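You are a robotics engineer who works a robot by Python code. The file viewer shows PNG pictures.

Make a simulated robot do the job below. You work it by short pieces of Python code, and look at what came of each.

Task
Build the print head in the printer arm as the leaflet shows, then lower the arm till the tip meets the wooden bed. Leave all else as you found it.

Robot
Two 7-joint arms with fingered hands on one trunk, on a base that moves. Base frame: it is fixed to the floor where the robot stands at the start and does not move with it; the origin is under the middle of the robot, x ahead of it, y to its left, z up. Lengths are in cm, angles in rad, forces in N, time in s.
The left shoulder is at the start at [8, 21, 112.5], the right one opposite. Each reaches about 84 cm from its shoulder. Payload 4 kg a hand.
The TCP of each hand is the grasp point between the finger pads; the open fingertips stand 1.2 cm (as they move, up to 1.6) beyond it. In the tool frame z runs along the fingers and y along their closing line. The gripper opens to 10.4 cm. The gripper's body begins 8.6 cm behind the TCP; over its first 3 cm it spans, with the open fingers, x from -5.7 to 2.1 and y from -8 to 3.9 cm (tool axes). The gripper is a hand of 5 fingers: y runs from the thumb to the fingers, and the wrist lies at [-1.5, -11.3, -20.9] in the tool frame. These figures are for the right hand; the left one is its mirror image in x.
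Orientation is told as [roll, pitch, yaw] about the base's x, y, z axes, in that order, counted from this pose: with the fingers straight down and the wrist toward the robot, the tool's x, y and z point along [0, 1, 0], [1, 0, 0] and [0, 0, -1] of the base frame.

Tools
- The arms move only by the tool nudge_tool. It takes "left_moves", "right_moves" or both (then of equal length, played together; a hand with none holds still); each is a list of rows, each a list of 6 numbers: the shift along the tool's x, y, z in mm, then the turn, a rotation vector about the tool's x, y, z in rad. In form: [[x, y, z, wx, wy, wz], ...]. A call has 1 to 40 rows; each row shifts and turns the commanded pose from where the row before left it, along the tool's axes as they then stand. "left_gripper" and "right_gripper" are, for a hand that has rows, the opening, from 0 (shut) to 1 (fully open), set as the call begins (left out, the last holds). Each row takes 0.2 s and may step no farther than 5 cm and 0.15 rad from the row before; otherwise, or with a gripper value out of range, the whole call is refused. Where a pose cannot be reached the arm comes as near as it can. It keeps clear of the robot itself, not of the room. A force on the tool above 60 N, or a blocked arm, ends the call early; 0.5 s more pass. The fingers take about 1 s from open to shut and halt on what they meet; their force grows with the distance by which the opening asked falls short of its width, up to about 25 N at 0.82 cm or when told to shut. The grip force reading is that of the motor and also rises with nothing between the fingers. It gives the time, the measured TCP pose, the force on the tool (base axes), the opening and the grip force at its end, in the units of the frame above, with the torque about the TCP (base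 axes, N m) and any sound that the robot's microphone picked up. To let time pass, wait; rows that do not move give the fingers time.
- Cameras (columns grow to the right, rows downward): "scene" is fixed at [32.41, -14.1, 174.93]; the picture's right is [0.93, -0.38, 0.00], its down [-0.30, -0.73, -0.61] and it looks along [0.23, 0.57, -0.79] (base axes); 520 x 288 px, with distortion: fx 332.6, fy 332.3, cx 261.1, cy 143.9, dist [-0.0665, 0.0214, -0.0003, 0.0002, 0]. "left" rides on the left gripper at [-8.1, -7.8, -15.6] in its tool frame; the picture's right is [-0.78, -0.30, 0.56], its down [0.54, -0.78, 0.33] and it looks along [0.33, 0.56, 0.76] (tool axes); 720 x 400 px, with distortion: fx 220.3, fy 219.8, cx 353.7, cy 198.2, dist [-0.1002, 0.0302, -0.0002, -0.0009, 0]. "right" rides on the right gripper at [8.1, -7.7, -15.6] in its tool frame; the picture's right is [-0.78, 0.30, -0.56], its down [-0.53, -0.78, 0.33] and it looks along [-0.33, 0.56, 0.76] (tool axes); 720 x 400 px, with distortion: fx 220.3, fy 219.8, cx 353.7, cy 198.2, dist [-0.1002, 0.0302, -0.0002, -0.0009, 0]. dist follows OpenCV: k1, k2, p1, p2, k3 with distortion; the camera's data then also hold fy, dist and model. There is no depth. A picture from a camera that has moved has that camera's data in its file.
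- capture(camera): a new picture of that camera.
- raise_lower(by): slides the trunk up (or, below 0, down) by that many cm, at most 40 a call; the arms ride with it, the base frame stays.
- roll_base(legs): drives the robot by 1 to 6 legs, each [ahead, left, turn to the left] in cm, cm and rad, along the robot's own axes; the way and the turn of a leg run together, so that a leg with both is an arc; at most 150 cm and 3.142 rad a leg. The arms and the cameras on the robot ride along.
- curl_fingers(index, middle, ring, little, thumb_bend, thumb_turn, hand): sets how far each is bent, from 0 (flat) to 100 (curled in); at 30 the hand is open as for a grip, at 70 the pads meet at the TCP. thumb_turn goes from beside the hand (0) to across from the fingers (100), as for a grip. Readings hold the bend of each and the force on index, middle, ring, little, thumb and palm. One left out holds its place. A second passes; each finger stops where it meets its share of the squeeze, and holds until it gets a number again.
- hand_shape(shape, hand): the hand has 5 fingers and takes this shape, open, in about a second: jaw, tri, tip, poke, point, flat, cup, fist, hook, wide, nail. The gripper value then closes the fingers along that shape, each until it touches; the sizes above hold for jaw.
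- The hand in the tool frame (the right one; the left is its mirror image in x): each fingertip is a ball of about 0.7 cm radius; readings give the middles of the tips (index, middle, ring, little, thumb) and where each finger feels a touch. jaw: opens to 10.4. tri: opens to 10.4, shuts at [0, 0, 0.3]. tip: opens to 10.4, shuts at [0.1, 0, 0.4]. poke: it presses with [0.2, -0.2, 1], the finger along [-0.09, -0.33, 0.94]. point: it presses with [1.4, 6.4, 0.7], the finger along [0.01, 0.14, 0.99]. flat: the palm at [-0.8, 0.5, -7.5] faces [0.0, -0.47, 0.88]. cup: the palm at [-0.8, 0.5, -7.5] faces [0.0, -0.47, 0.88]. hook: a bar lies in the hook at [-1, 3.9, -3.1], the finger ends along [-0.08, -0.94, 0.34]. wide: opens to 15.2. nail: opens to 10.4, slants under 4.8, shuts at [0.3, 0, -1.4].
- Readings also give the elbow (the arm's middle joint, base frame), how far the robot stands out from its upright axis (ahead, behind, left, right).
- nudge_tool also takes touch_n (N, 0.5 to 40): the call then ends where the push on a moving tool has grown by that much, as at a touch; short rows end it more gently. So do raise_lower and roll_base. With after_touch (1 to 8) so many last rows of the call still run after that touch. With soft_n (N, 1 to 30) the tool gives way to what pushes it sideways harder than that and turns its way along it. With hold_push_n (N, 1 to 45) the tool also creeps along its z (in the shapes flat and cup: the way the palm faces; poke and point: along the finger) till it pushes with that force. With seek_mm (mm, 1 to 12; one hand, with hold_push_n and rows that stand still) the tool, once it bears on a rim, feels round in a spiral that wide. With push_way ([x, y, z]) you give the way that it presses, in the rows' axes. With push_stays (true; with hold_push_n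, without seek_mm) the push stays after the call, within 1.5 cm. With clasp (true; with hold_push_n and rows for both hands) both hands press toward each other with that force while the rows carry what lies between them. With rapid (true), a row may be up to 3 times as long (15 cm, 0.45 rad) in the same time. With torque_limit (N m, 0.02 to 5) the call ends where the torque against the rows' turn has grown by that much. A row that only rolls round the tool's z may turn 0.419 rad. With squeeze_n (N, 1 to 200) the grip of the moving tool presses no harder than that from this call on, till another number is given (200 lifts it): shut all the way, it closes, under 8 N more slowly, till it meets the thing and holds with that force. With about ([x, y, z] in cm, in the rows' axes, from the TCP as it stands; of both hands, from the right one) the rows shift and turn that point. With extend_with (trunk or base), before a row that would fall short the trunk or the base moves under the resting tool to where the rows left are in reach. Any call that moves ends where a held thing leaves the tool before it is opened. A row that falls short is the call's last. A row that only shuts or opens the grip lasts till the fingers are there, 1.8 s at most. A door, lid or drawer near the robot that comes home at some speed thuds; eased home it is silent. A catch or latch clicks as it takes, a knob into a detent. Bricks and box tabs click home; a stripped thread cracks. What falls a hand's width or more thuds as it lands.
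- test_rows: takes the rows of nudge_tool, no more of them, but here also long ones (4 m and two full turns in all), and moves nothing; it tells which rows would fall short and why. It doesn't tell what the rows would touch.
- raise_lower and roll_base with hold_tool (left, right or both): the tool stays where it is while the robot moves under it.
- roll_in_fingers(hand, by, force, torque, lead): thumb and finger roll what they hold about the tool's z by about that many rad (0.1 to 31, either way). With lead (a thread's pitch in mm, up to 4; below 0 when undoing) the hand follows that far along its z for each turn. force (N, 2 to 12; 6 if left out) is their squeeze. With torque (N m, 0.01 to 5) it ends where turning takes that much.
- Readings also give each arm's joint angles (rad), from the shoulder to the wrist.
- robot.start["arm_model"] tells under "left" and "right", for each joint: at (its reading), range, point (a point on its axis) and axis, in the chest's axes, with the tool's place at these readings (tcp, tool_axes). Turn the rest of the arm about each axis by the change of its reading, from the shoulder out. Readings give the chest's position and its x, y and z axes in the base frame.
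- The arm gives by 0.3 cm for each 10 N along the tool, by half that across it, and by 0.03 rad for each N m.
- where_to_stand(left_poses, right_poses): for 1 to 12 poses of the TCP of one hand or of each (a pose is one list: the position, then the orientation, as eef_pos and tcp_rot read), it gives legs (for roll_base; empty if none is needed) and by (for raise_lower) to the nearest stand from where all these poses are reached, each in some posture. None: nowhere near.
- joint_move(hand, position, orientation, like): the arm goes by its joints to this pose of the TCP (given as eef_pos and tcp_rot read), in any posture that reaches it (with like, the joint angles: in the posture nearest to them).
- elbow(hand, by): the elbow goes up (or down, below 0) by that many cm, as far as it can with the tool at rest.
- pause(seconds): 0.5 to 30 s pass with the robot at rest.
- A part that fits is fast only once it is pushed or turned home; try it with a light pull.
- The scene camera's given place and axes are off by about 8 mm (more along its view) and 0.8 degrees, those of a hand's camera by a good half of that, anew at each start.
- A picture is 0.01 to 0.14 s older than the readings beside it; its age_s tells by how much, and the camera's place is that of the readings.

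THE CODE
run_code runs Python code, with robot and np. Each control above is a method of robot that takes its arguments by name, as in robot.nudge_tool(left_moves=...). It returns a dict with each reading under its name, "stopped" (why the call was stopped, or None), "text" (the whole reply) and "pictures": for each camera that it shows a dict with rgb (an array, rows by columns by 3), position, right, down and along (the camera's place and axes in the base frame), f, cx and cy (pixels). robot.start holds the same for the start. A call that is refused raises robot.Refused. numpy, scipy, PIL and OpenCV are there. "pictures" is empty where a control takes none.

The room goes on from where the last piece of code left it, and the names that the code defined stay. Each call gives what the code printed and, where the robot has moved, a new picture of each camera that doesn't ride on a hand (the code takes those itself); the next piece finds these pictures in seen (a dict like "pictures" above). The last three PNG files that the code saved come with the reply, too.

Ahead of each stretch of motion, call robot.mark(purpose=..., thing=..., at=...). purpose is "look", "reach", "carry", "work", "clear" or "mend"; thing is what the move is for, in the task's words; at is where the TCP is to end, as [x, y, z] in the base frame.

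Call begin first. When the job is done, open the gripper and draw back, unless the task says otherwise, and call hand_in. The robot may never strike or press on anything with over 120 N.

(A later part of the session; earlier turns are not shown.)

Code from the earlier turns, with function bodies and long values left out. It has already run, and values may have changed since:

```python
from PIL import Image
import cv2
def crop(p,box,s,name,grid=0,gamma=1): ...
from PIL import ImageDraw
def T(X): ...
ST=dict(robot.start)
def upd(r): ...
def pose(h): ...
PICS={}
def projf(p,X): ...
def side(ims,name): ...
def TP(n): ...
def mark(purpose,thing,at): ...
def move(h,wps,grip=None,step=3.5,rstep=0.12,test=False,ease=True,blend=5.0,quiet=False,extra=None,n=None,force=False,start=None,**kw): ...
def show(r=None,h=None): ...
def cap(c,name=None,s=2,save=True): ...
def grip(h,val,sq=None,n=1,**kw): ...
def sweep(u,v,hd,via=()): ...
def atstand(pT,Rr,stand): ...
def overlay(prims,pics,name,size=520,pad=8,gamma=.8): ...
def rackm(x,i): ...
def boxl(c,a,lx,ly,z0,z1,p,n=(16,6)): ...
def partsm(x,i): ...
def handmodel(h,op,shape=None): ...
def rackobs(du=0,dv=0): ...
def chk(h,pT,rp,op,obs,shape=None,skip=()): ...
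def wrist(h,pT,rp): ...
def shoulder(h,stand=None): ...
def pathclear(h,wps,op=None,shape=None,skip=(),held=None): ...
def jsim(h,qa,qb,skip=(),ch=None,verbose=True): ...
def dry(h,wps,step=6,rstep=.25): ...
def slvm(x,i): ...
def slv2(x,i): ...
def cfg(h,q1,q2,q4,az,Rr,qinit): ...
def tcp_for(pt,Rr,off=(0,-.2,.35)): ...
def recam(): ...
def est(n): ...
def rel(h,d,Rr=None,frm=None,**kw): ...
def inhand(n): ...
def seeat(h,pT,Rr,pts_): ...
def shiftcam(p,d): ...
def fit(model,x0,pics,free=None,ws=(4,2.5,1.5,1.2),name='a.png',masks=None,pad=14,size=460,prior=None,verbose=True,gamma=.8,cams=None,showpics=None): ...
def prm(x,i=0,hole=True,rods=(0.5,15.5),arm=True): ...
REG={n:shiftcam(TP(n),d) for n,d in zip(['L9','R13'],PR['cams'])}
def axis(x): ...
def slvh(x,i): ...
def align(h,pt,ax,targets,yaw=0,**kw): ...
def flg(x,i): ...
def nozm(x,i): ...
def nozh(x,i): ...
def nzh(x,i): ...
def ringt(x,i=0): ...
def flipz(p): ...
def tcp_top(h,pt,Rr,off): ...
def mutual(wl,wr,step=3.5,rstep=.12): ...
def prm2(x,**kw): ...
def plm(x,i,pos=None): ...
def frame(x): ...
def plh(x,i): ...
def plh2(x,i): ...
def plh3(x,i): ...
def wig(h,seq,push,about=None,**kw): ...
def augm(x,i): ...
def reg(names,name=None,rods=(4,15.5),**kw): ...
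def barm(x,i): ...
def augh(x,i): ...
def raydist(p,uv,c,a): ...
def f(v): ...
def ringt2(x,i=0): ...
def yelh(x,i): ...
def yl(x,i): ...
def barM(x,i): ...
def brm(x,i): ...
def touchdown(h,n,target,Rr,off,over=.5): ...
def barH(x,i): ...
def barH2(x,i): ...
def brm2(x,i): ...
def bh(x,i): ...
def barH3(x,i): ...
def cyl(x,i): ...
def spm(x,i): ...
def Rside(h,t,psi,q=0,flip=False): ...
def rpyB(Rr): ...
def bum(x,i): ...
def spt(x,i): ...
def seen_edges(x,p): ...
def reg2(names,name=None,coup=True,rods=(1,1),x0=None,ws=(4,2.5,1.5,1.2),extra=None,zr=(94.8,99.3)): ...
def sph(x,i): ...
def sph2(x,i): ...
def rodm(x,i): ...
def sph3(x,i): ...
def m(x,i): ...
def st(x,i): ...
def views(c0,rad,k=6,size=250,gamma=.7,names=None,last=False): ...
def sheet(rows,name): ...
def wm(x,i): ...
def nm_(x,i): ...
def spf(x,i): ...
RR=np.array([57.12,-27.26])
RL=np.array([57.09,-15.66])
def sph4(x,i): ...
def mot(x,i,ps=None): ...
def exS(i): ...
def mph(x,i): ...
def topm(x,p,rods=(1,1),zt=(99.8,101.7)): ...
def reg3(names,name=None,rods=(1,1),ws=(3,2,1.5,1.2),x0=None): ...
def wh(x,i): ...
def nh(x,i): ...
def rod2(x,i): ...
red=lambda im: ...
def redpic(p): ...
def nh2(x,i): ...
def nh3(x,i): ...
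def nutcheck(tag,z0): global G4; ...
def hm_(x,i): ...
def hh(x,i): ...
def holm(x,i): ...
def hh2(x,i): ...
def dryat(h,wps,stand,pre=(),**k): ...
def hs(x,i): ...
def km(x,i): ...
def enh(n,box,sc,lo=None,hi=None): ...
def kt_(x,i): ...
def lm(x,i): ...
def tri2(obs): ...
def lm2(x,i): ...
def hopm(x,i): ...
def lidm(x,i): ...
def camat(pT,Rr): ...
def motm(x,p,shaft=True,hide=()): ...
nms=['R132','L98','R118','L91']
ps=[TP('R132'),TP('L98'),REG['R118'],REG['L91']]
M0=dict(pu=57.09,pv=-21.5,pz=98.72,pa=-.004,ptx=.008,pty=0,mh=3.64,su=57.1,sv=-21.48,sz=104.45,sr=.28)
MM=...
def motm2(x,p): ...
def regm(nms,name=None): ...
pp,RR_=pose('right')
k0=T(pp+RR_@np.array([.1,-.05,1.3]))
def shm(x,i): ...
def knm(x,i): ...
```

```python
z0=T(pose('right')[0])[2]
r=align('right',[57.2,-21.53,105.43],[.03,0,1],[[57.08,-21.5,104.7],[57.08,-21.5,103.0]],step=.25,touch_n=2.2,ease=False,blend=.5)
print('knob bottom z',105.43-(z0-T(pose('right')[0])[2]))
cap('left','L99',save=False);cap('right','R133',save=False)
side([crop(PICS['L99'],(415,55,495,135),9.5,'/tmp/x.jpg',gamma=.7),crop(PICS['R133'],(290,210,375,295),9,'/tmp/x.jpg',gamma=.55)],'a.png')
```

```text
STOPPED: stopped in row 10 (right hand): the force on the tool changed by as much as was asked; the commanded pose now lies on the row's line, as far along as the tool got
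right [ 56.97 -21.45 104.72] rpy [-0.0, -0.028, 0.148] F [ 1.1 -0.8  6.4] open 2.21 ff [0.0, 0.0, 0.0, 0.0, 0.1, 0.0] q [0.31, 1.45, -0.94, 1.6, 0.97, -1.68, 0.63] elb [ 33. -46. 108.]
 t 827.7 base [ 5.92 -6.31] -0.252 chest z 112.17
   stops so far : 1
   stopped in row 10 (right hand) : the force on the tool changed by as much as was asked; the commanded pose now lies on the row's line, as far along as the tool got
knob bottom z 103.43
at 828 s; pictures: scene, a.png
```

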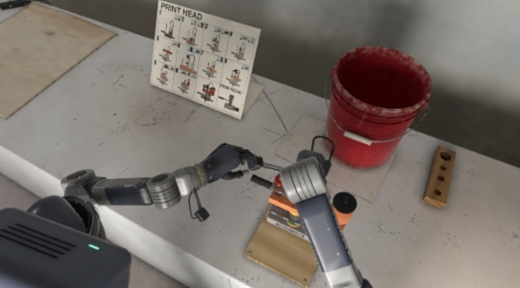

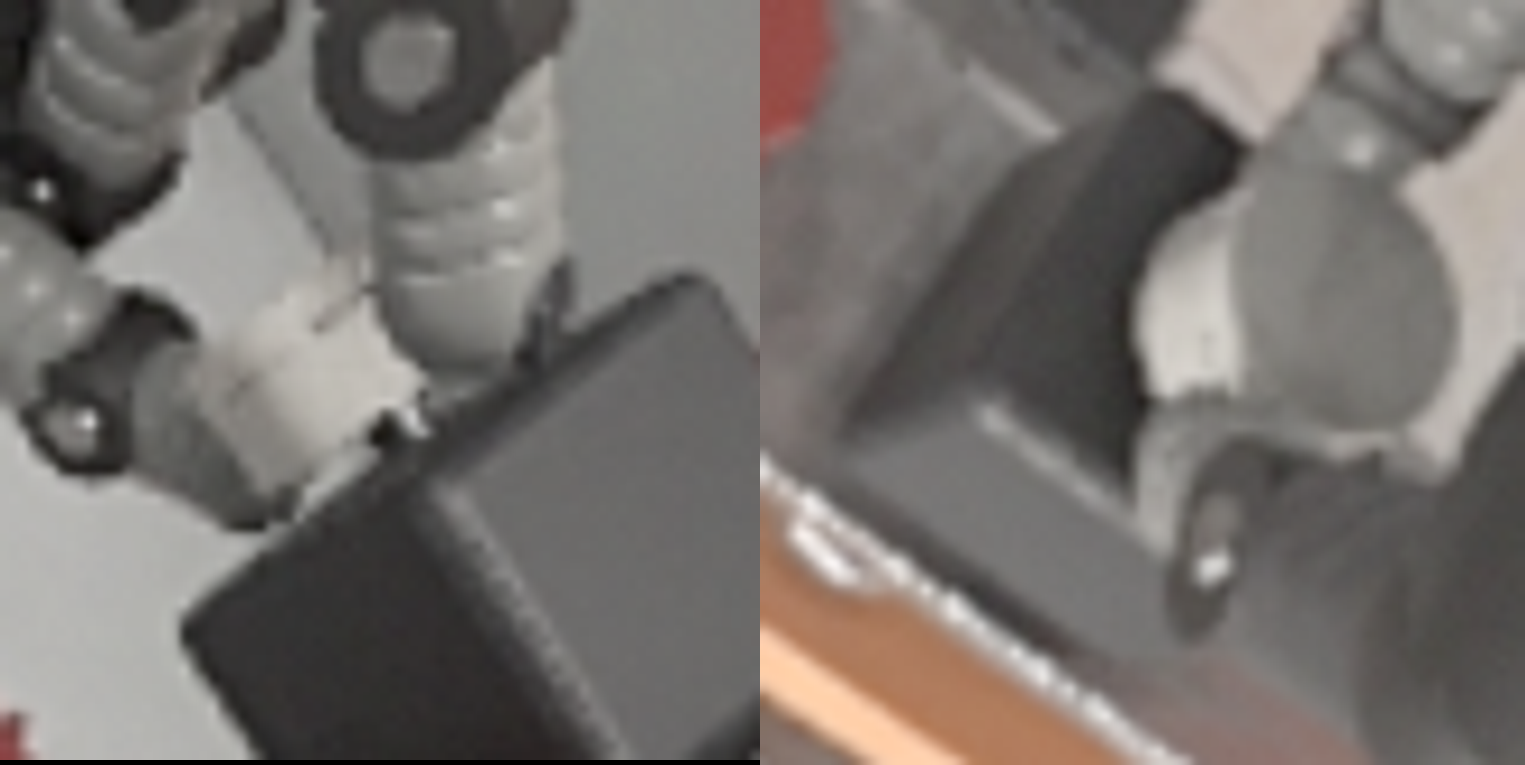

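```python
print(r['text'][:2500])
regm(['R133','L99'])
KH2=fit(knm,dict(u=57.08,v=-21.5,z=103.55,tx=0.0,ty=0.0,h=1.46,r=1.33,rt=1.28),[REG['R133'],REG['L99']],free=['u','v','z','tx','ty'],name='a.png',size=760,gamma=.6,ws=(3,2,1.5,1.2),prior=dict(tx=.15,ty=.15),pad=10)
```

```text
time_s: 827.7
left_eef_pos: [48.27, 33.16, 99.71]
left_tcp_rot: [-0.006, -0.792, 0.205]
left_force: [0.1, -0.1, 0.3]
left_moment: [-0.01, -0.03, 0.03]
left_opening: 3.01
left_finger_force: 0.1
left_shape: tip
left_bend: [57.0, 93.0, 95.0, 96.0, 59.0, 100.0]
left_finger forces: [0.0, 0.1, 0.1, 0.1, 0.0, 0.0]
left_fingertips: [[0.03, 2.37, 0.36], [0.87, -0.43, -4.73], [2.5, -0.76, -5.52], [3.7, -0.79, -6.26], [-0.05, -2.33, 0.22]]
left_joint angles: [1.18, 0.958, -1.613, 2.285, -0.017, -0.901, 0.984]
left_elbow: [2.82, 45.9, 95.03]
right_eef_pos: [57.19, 20.87, 104.72]
right_tcp_rot: [0.0, -0.028, 0.858]
right_force: [1.3, 0.1, 6.4]
right_moment: [0.02, 0.07, -0.03]
right_opening: 2.21
right_finger_force: 6.8
right_shape: tip
right_bend: [64.0, 100.0, 100.0, 100.0, 61.0, 100.0]
right_finger forces: [0.0, 0.0, 0.0, 0.0, 0.1, 0.0]
right_fingertips: [[0.0, 1.45, 0.31], [-0.8, -0.25, -5.91], [-2.5, -0.43, -6.57], [-3.66, -0.58, -7.11], [0.03, -1.49, 0.2]]
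right_joint angles: [0.307, 1.452, -0.941, 1.599, 0.969, -1.682, 0.63]
right_elbow: [54.67, -13.31, 107.75]
right joints allow a turn about the tool's z of: [1.571, -1.92]
trunk travel left (down, up): [-49.7, 34.3]
robot x, y, heading: [8.6, -0.93, 0.458]
stands out: [57.8, 27.0, 51.8, 38.7]
chest position: [8.82, -0.55, 112.17]
chest axes: [[0.8972, 0.4416, -0.0024], [-0.4416, 0.8972, -0.0005], [0.002, 0.0015, 1.0]]
stops so far: 1
stopped in row 10 (right hand): the force on the tool changed by as much as was asked; the commanded pose now lies on the row's line, as far along as the tool got
pa -0.00±0.00, ptx -0.00±0.00, pty 0.00±0.00 | med 0.19 px
  cam offsets [[-0.03, -0.0, 0.08, -0.08, 0.31, -0.24], [0.1, -0.01, 0.05, -0.64, 0.16, 1.03]]
u 57.24±0.02, v -21.59±0.02, z 103.31±0.02, tx 0.033±0.015, ty -0.005±0.013 | med 0.20 px
at 828 s; pictures: a.png
```

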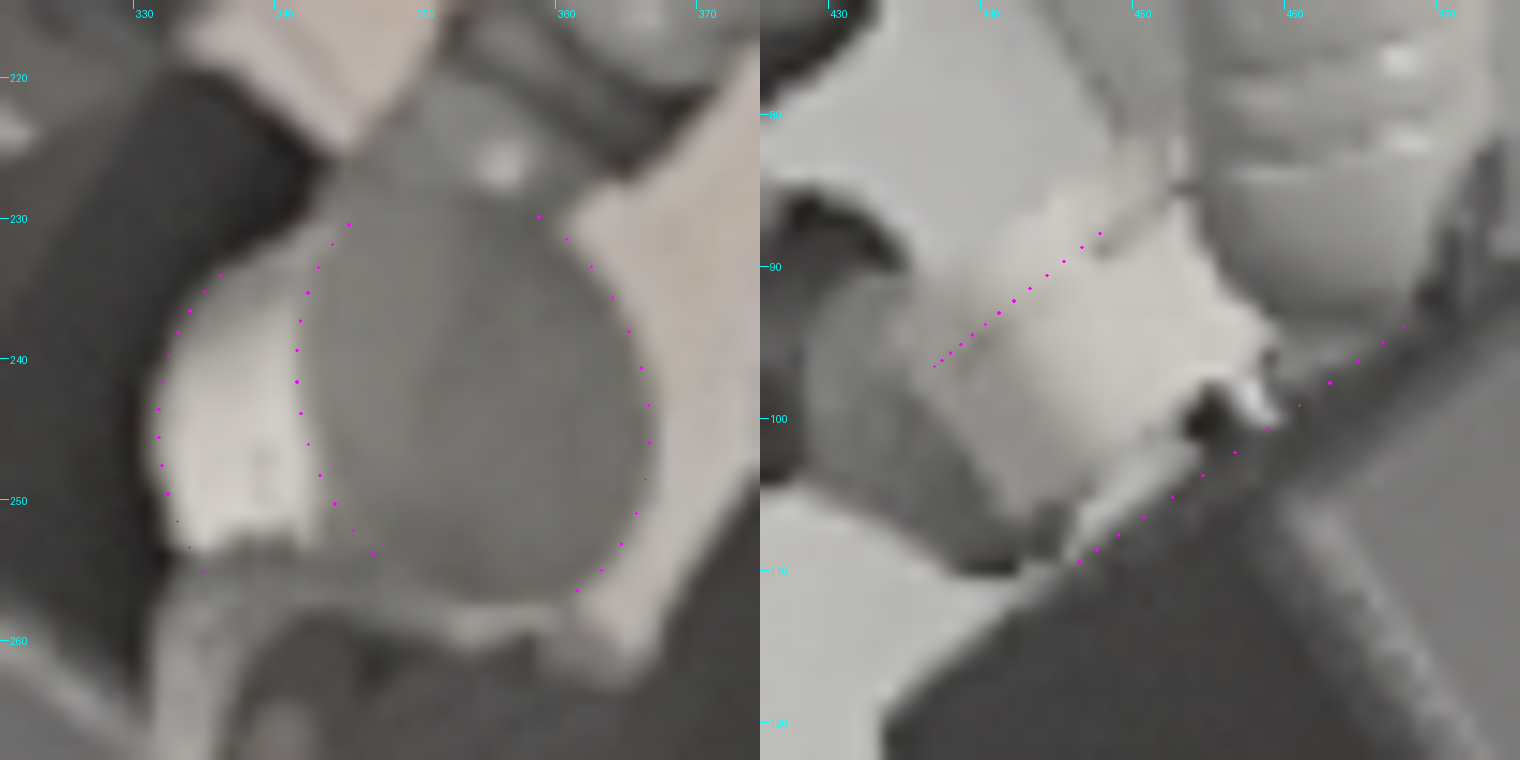

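```python
c=robot.capture(camera='left');print(list(c.keys()));print(c['text'][:600])
r=upd(robot.pause(seconds=.5));print('\n'.join(l for l in r['text'].split('\n') if l.startswith('right') or 'sound' in l))
cap('left','L100',save=False);cap('right','R134',save=False)
side([crop(PICS['L100'],(420,65,485,130),11.7,'/tmp/x.jpg',gamma=.7),crop(PICS['R134'],(315,212,380,277),11.7,'/tmp/x.jpg',gamma=.55)],'a.png')
```

```text
['stopped', 'text', 'taken', 'pictures']
taken
right_eef_pos: [57.17, 20.82, 104.73]
right_tcp_rot: [-0.002, -0.027, 0.856]
right_force: [1.1, 0.2, 6.6]
right_mean force: [1.05, 0.02, 3.91]
right_moment: [0.07, 0.0, -0.04]
right_opening: 1.94
right_finger_force: 6.4
right_shape: tip
right_bend: [64.0, 96.0, 98.0, 99.0, 63.0, 100.0]
right_finger forces: [0.1, 0.0, 0.1, 0.0, 0.1, 0.0]
right_fingertips: [[0.0, 1.45, 0.31], [-0.86, -0.32, -5.2], [-2.5, -0.72, -6.01], [-3.66, -0.72, -6.59], [0.1, -1.4, 0.23]]
right_joint angles: [0.305, 1.454, -0.941, 1.597, 0.97, -1.684, 0.63]
right_elbow: [54.67, -13.04, 107.59]
at 828 s; pictures: scene, a.png
```

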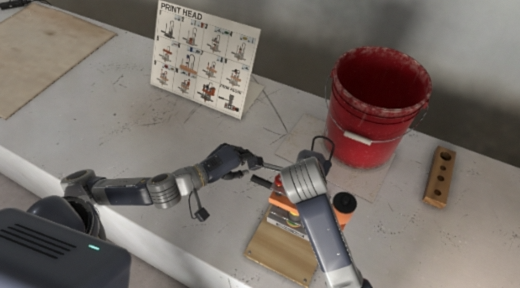

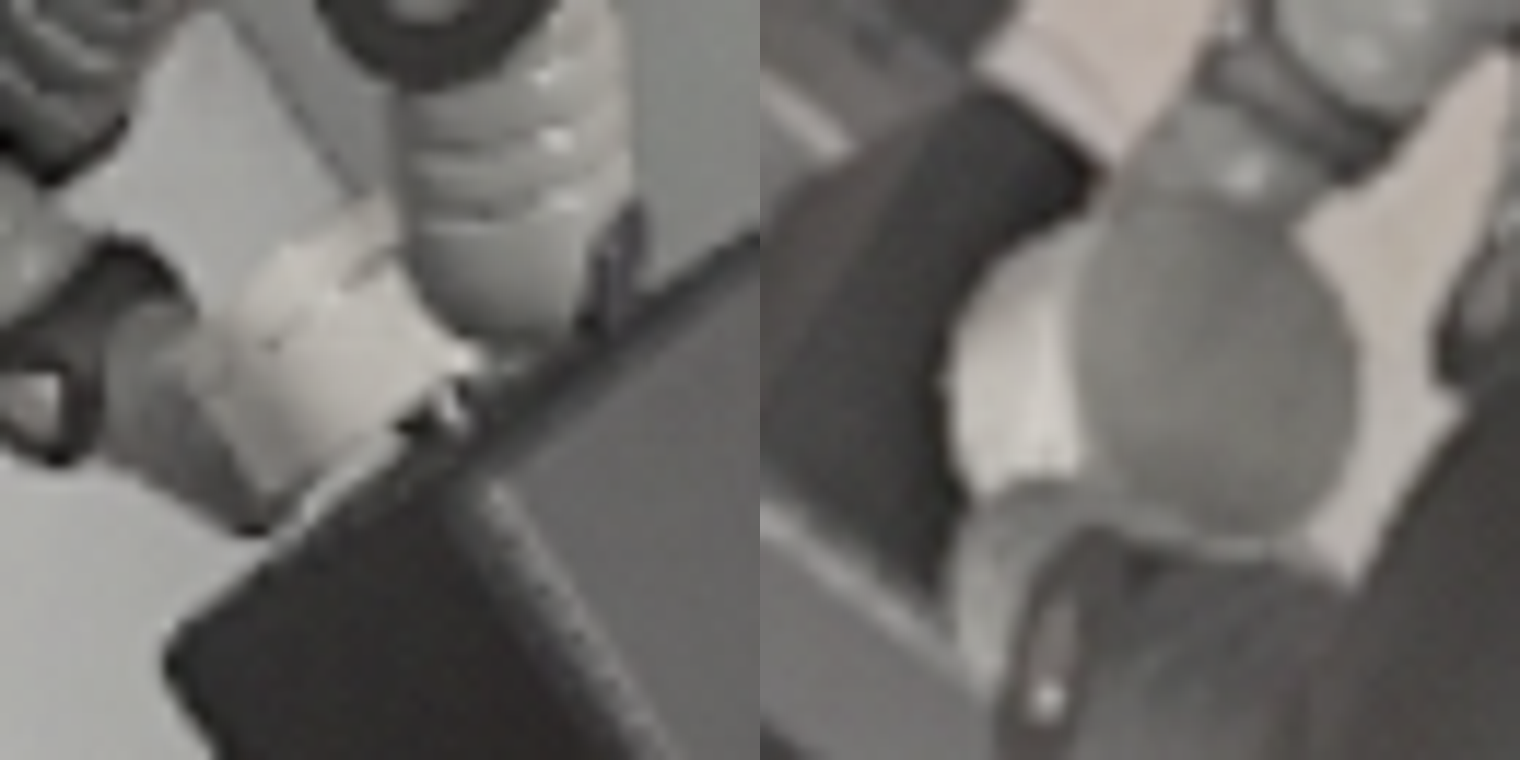

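```python
mark('clear','white knob',T(pose('right')[0]))
grip('right',.3,n=4)
cap('left','L101',save=False);cap('right','R135',save=False)
side([crop(PICS['L101'],(420,65,485,130),11.7,'/tmp/x.jpg',gamma=.7),crop(PICS['R135'],(315,212,380,277),11.7,'/tmp/x.jpg',gamma=.55)],'a.png')
```

```text
right [ 57.01 -21.38 104.62] rpy [-0.002, -0.029, 0.148] F [ 0.2  0.7 -0.2] open 3.12 ff [0.1, 0.0, 0.1, 0.0, 0.0, 0.0] q [0.3, 1.45, -0.94, 1.6, 0.97, -1.68, 0.63] elb [ 33. -46. 107.]
 t 829.8 base [ 5.91 -6.3 ] -0.252 chest z 112.17
   left_mean force : [-0.03, 0.11, 0.15]
   right_mean force : [0.57, -0.04, 1.32]
   stops so far : 1
   tips [[0.03, 2.35, 0.38], [-0.91, -0.36, -4.74], [-2.49, -0.72, -5.57], [-3.65, -0.83, -6.21], [0.06, -2.31, 0.3]]
at 830 s; pictures: scene, a.png
```

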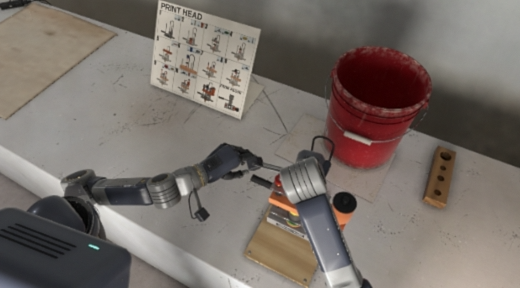

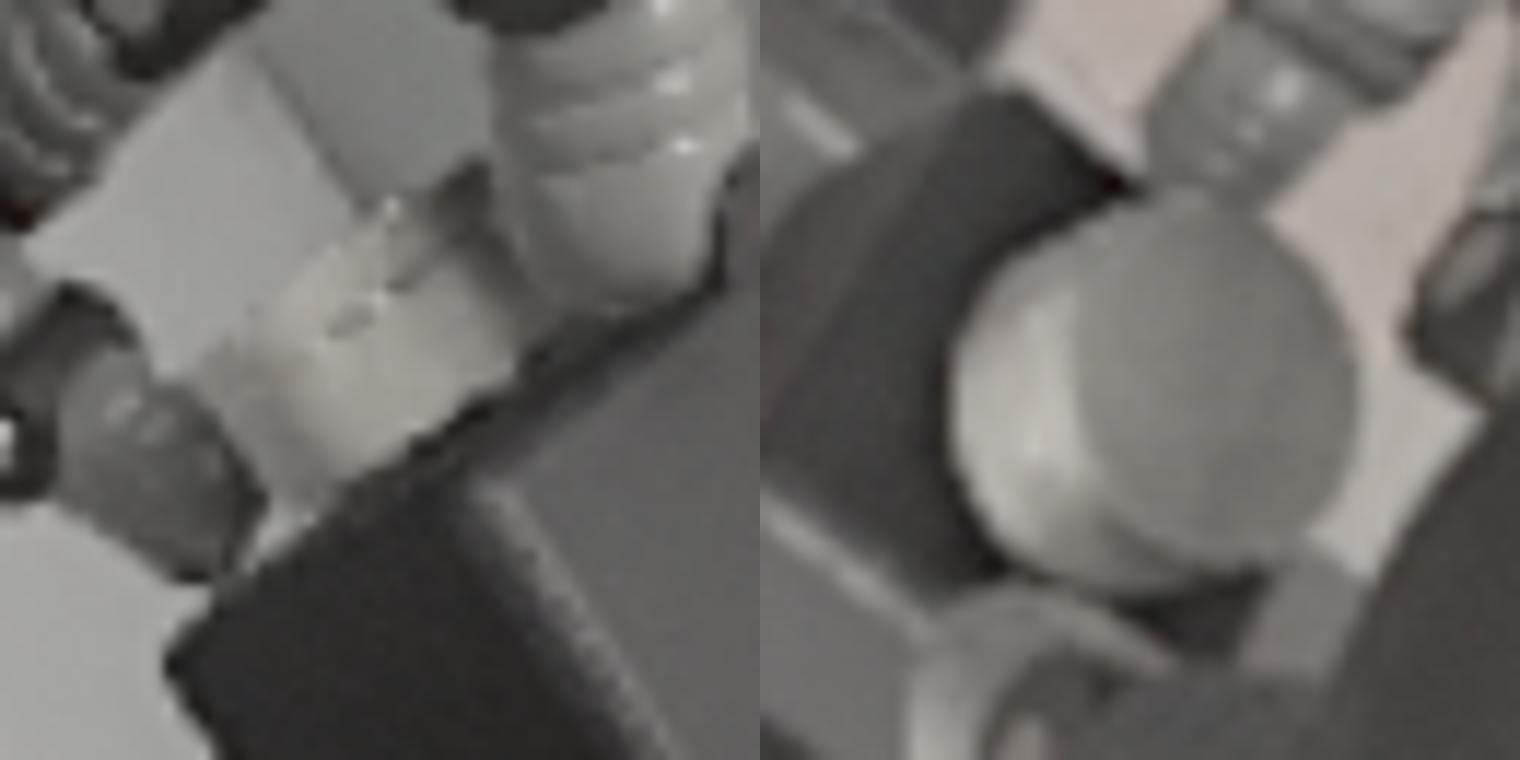

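```python
regm(['R135','L101'])
def knm2(x,i):
    z=axis(x);c=np.array([x['u'],x['v'],x['z']]);c1=c+z*x['h']
    if i==0: return [('circ',c1,x['rt'],(1.7,4.2),z),('circ',c,x['r'],(-1.25,1.25),z),('circ',c1,x['rt'],(-1.2,.7),z)]
    return [('circ',c,x['r']-.03,(-.6,.9),z),('circ',c1,x['rt'],(-1.1,0.0),z)]
KH3=fit(knm2,dict(u=57.08,v=-21.5,z=103.4,tx=0.0,ty=0.0,h=1.46,r=1.33,rt=1.28),[REG['R135'],REG['L101']],free=['u','v','z','tx','ty'],name='a.png',size=760,gamma=.6,ws=(2,1.5,1.2),prior=dict(tx=.15,ty=.15),pad=12)
P_=REG['L101'];print(P_['position'])
im=crop(PICS['L101'],(425,75,495,125),20,'/tmp/x.jpg',gamma=.5);d_=ImageDraw.Draw(im)
for z,col in ((103.17,(255,0,0)),(103.35,(0,255,0))):
    for a_,b_ in ((1,1),(1,-1),(-1,-1),(-1,1)):
        uv=projf(P_,np.array([[57.08+1.9*a_,-21.5+1.9*b_,z]]))[0];x_,y_=(uv-[425,75]+.5)*20;d_.ellipse([x_-3,y_-3,x_+3,y_+3],fill=col)
im.save('b.png')
```

```text
pa -0.00±0.00, ptx -0.00±0.00, pty 0.00±0.00 | med 0.22 px
  cam offsets [[-0.12, 0.01, -0.01, 0.37, 2.31, -0.74], [0.1, -0.01, 0.05, -1.3, 0.95, 0.8]]
u 57.04±0.02, v -21.47±0.02, z 103.40±0.02, tx 0.024±0.014, ty -0.040±0.014 | med 0.16 px
[ 40.14  -5.58 104.69]
at 830 s; pictures: a.png, b.png
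```

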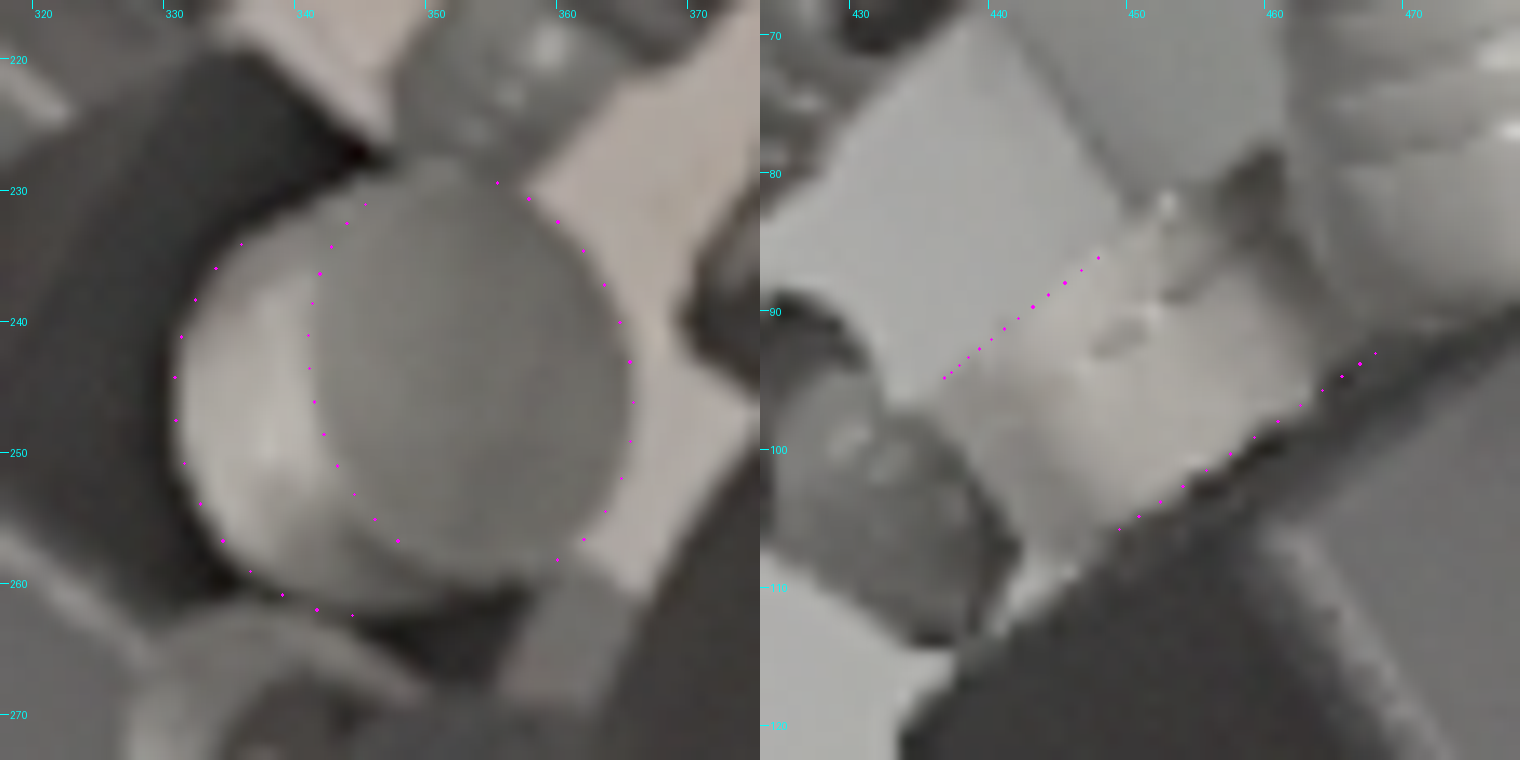

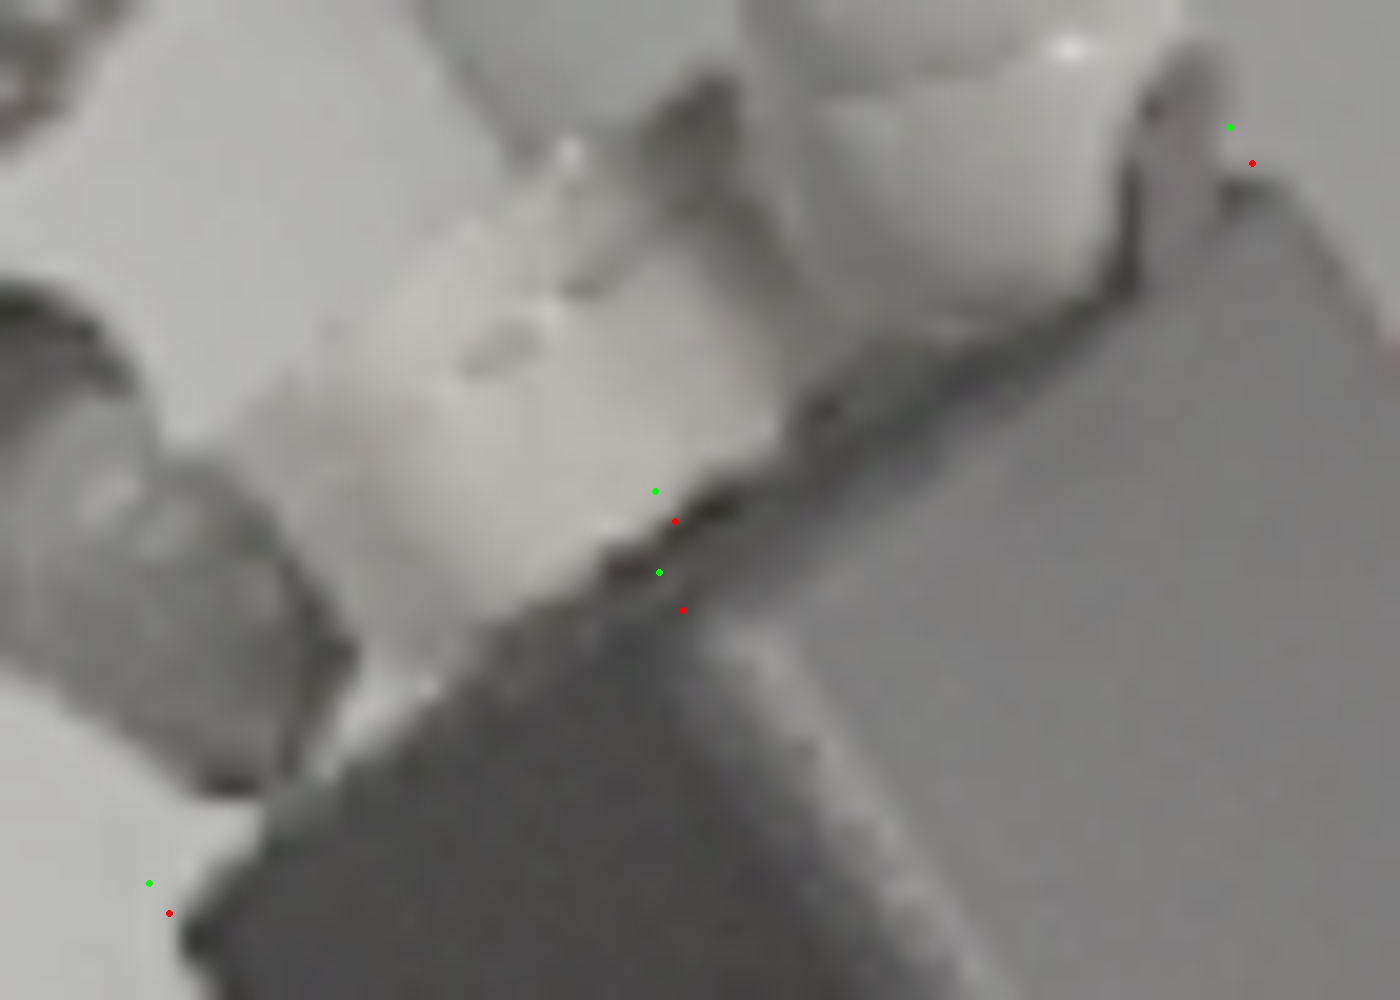

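```python
rel('right',[[0,0,2.1]],n=3)
cap('left','L102',save=False);cap('right','R136',save=False)
ims=[]
for k in range(6):
    ims.append(robot.capture(camera='left')['pictures']['left']['rgb'].astype(float))
PICS['L102']['rgb']=np.mean(ims,0).round().astype(np.uint8)
side([crop(PICS['L102'],(425,72,485,122),14,'/tmp/x.jpg',gamma=.6),crop(PICS['L98'],(425,72,485,122),14,'/tmp/x.jpg',gamma=.6)],'a.png')
```

```text
right [ 56.93 -21.52 106.75] rpy [-0.002, -0.029, 0.148] F [-0.1 -0.7  0.4] open 3.12 ff [0.0, 0.1, 0.1, 0.1, 0.0, 0.0] q [0.29, 1.5, -0.91, 1.57, 1.0, -1.72, 0.62] elb [ 33. -45. 109.]
 t 830.8 base [ 5.92 -6.31] -0.252 chest z 112.17
   stops so far : 1
at 831 s; pictures: scene, a.png
```

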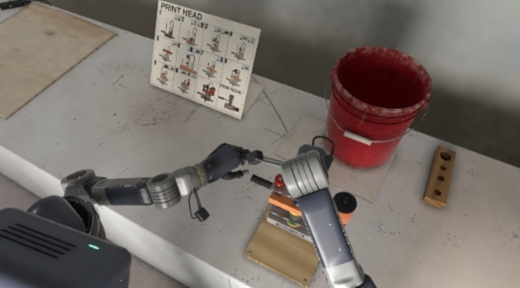

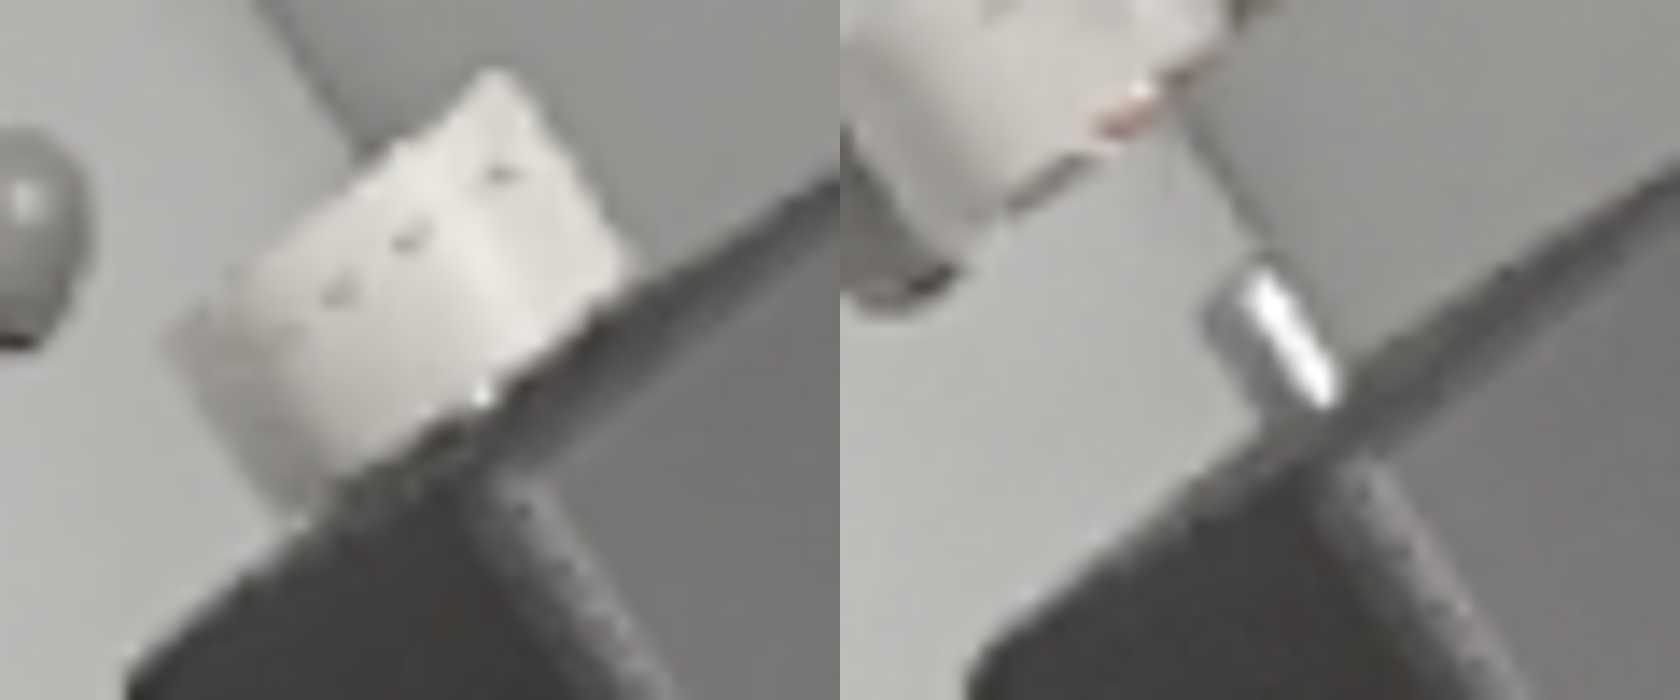

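```python
mark('work','white knob',[57.1,-21.5,105.9])
pn=T(pose('right')[0])
r=move('right',[((57.08,-21.5,106.6),None),((57.08,-21.5,105.5),None)],grip=.03,n=8,touch_n=3,ease=False,blend=.3)
print(ST['right_fingertips'],ST.get('right_touch'))
cap('left','L103',save=False)
side([crop(PICS['L102'],(425,72,485,122),14,'/tmp/x.jpg',gamma=.6),crop(PICS['L103'],(425,72,485,122),14,'/tmp/x.jpg',gamma=.6)],'a.png')
```

```text
STOPPED: stopped in row 7 (right hand): the force on the tool changed by as much as was asked; the commanded pose now lies on the row's line, as far along as the tool got
right [ 57.11 -21.31 106.12] rpy [-0.002, -0.029, 0.148] F [-1.  -0.1  0.4] open 0.4 ff [0.1, 0.1, 0.1, 0.1, 0.1, 0.0] q [0.29, 1.49, -0.91, 1.57, 0.98, -1.71, 0.62] elb [ 33. -45. 108.]
 t 832.6 base [ 5.92 -6.31] -0.252 chest z 112.16
   heard : snap
   stops so far : 1
   stopped in row 7 (right hand) : the force on the tool changed by as much as was asked; the commanded pose now lies on the row's line, as far along as the tool got
[[0.17, 0.47, 0.28], [-0.83, -0.33, -5.45], [-2.52, -0.74, -6.07], [-3.62, -0.71, -6.77], [-0.08, -0.72, 0.18]] [[0.02, 1.28, 0.23], None, None, None, [-0.05, -1.18, 0.1]]
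at 833 s; pictures: scene, a.png
```

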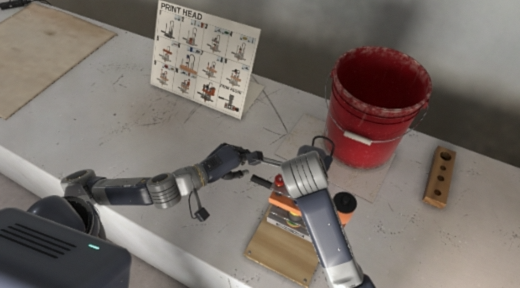

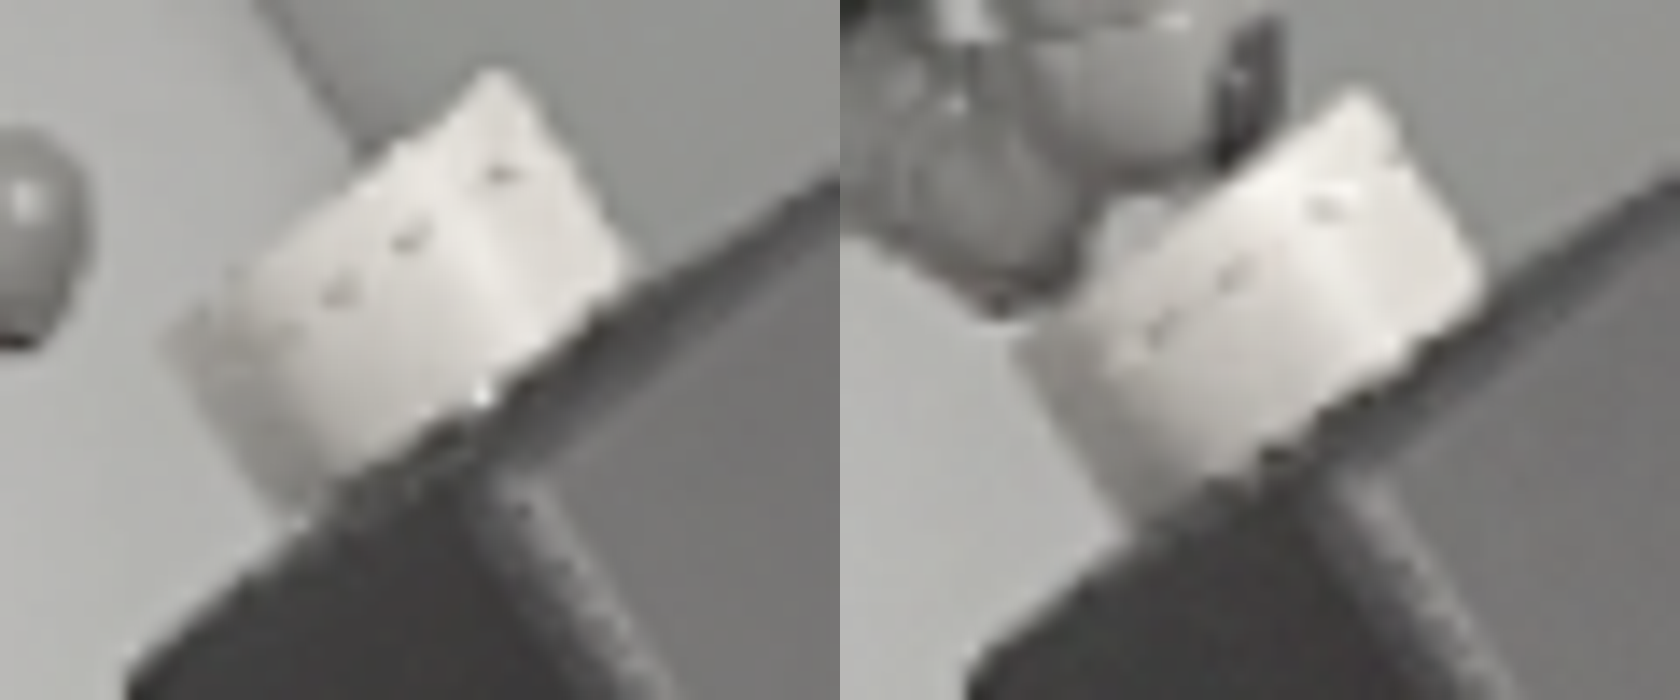

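```python
names=[n for n in PICS if n[0]=='L' and not n.startswith('LF')]
info=[]
for n in names+[n for n in PICS if n[0]=='R']:
    try: q=TP(n)
    except Exception: continue
    d=np.array([57.1,-21.45,95])-q['position']
    if np.hypot(*d[:2])<36 and 84<q['position'][2]<106 and d@q['along']>.5*np.linalg.norm(d): info.append((n,q['position'].round(0).tolist(),round(np.linalg.norm(d))))
print(info)
```

```text
[('L9', [28.0, -9.0, 96.0], 32), ('L10', [28.0, -9.0, 96.0], 32), ('L11', [28.0, -9.0, 96.0], 32), ('L12', [28.0, -9.0, 96.0], 32), ('L13', [28.0, -9.0, 96.0], 32), ('L14', [28.0, -9.0, 96.0], 32), ('L15', [49.0, -31.0, 102.0], 14), ('L16', [49.0, -31.0, 100.0], 13), ('L17', [28.0, -8.0, 96.0], 32), ('L18', [28.0, -9.0, 96.0], 32), ('L19', [28.0, -9.0, 96.0], 32), ('L20', [28.0, -9.0, 96.0], 32), ('L21', [28.0, -8.0, 96.0], 32), ('L22', [28.0, -9.0, 96.0], 32), ('L23', [28.0, -9.0, 96.0], 32), ('L24', [28.0, -9.0, 96.0], 32), ('L25', [28.0, -9.0, 96.0], 32), ('L26', [28.0, -9.0, 96.0], 32), ('L27', [28.0, -8.0, 96.0], 32), ('L28', [28.0, -8.0, 96.0], 32), ('L29', [28.0, -8.0, 96.0], 32), ('L30', [28.0, -8.0, 96.0], 32), ('L59', [28.0, -8.0, 96.0], 32), ('L60', [28.0, -8.0, 96.0], 32), ('L61', [28.0, -8.0, 96.0], 32), ('L62', [28.0, -8.0, 96.0], 32), ('L63', [28.0, -8.0, 95.0], 32), ('L64', [28.0, -8.0, 96.0], 32), ('L65', [25.0, -13.0, 96.0], 33), ('L66', [25.0, -13.0, 96.0], 33), ('L67', [25.0, -13.0, 96.0], 33), ('L68', [25.0, -13.0, 97.0], 33), ('L69', [25.0, -13.0, 97.0], 33), ('L70', [25.0, -13.0, 97.0], 33), ('L71', [25.0, -13.0, 96.0], 33), ('L72', [25.0, -13.0, 97.0], 33), ('L73', [25.0, -13.0, 97.0], 33), ('L74', [25.0, -13.0, 96.0], 33), ('L75', [25.0, -13.0, 96.0], 33), ('L76', [25.0, -13.0, 96.0], 33), ('L77', [25.0, -13.0, 96.0], 33), ('L78', [25.0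, -13.0, 96.0], 33), ('L79', [25.0, -13.0, 96.0], 33), ('L80', [25.0, -13.0, 97.0], 33), ('L81', [25.0, -13.0, 96.0], 33), ('L82', [25.0, -12.0, 97.0], 34), ('L83', [25.0, -12.0, 97.0], 34), ('L84', [25.0, -12.0, 97.0], 34), ('L85', [25.0, -12.0, 97.0], 34), ('L86', [25.0, -12.0, 97.0], 34), ('L87', [25.0, -12.0, 96.0], 34), ('L88', [25.0, -12.0, 97.0], 34), ('L89', [25.0, -12.0, 96.0], 34), ('L90', [25.0, -12.0, 96.0], 34), ('L91', [25.0, -12.0, 96.0], 34), ('L98', [40.0, -6.0, 105.0], 25), ('L99', [40.0, -6.0, 105.0], 25), ('L100', [40.0, -6.0, 105.0], 25), ('L101', [40.0, -6.0, 105.0], 25), ('L102', [40.0, -6.0, 105.0], 25), ('L103', [40.0, -6.0, 105.0], 25), ('R13', [50.0, -11.0, 106.0], 17), ('R14', [50.0, -12.0, 99.0], 13), ('R15', [50.0, -12.0, 103.0], 14), ('R18', [49.0, -12.0, 104.0], 16), ('R19', [58.0, -53.0, 101.0], 32), ('R20', [58.0, -53.0, 101.0], 32), ('R47', [30.0, -35.0, 96.0], 30), ('R48', [30.0, -35.0, 96.0], 30), ('R49', [30.0, -35.0, 96.0], 30), ('R50', [30.0, -35.0, 96.0], 30), ('R51', [30.0, -35.0, 96.0], 30), ('R52', [30.0, -35.0, 96.0], 30), ('R53', [30.0, -35.0, 96.0], 30), ('R54', [30.0, -35.0, 96.0], 30), ('R55', [30.0, -35.0, 96.0], 30), ('R56', [30.0, -35.0, 96.0], 30), ('R57', [30.0, -35.0, 96.0], 30), ('R58', [30.0, -35.0, 96.0], 30), ('R59', [30.0, -34.0, 96.0], 30), ('R60', [30.0, -34.0, 96.0], 30), ('R61', [30.0, -34.0, 96.0], 30), ('R62', [30.0, -34.0, 96.0], 30), ('R63', [30.0, -34.0, 96.0], 30), ('R64', [30.0, -34.0, 96.0], 30), ('R65', [30.0, -34.0, 96.0], 30)]
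at 833 s; pictures: none, as the robot has not moved
```

```python
cap('left','L104',save=False)
PICS['L104']['rgb']=np.mean([robot.capture(camera='left')['pictures']['left']['rgb'].astype(float) for k in range(8)],0).round().astype(np.uint8)
def upright(n,c,w,h,sc=60,gamma=.7,marks=()):
    """rectified view on the vertical plane through c that faces the camera"""
    q=REG[n] if n in REG and not isinstance(REG[n],str) else TP(n);c=np.array(c,float);d=c-q['position'];d[2]=0;d/=np.linalg.norm(d);e=np.array([d[1],-d[0],0])
    gx,gz=np.meshgrid(np.linspace(-w/2,w/2,int(w*sc)),np.linspace(h/2,-h/2,int(h*sc)));X=c+gx[...,None]*e+gz[...,None]*np.array([0,0,1.]);uv=projf(q,X.reshape(-1,3)).reshape(*gx.shape,2).astype(np.float32)
    im=cv2.remap(PICS[n]['rgb'],uv[...,0],uv[...,1],cv2.INTER_CUBIC);im=Image.fromarray((255*(im/255.)**gamma).astype(np.uint8));d_=ImageDraw.Draw(im)
    for z in range(int(np.ceil(c[2]-h/2)),int(c[2]+h/2)+1):
        y=(c[2]+h/2-z)*sc;d_.line([0,y,10,y],fill=(0,255,255));d_.text((12,y-5),str(z),fill=(0,255,255))
    d_.text((im.width-40,im.height-14),n,fill=(255,255,0));return im
import cv2
side([upright('L104',(57.08,-21.5,97),14,10,55),upright('L91',(57.08,-21.5,97),15,10,55)],'a.png')
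side([upright('L104',(57.08,-21.5,87),14,12,55),upright('L91',(57.08,-21.5,87),15,12,55)],'b.png')
side([upright(n,(57.08,-21.5,96.5),5,9,55) for n in ['R56','R58','R60','R62','R64','R65']],'c.png')
```

```text
at 833 s; pictures: a.png, b.png, c.png
```

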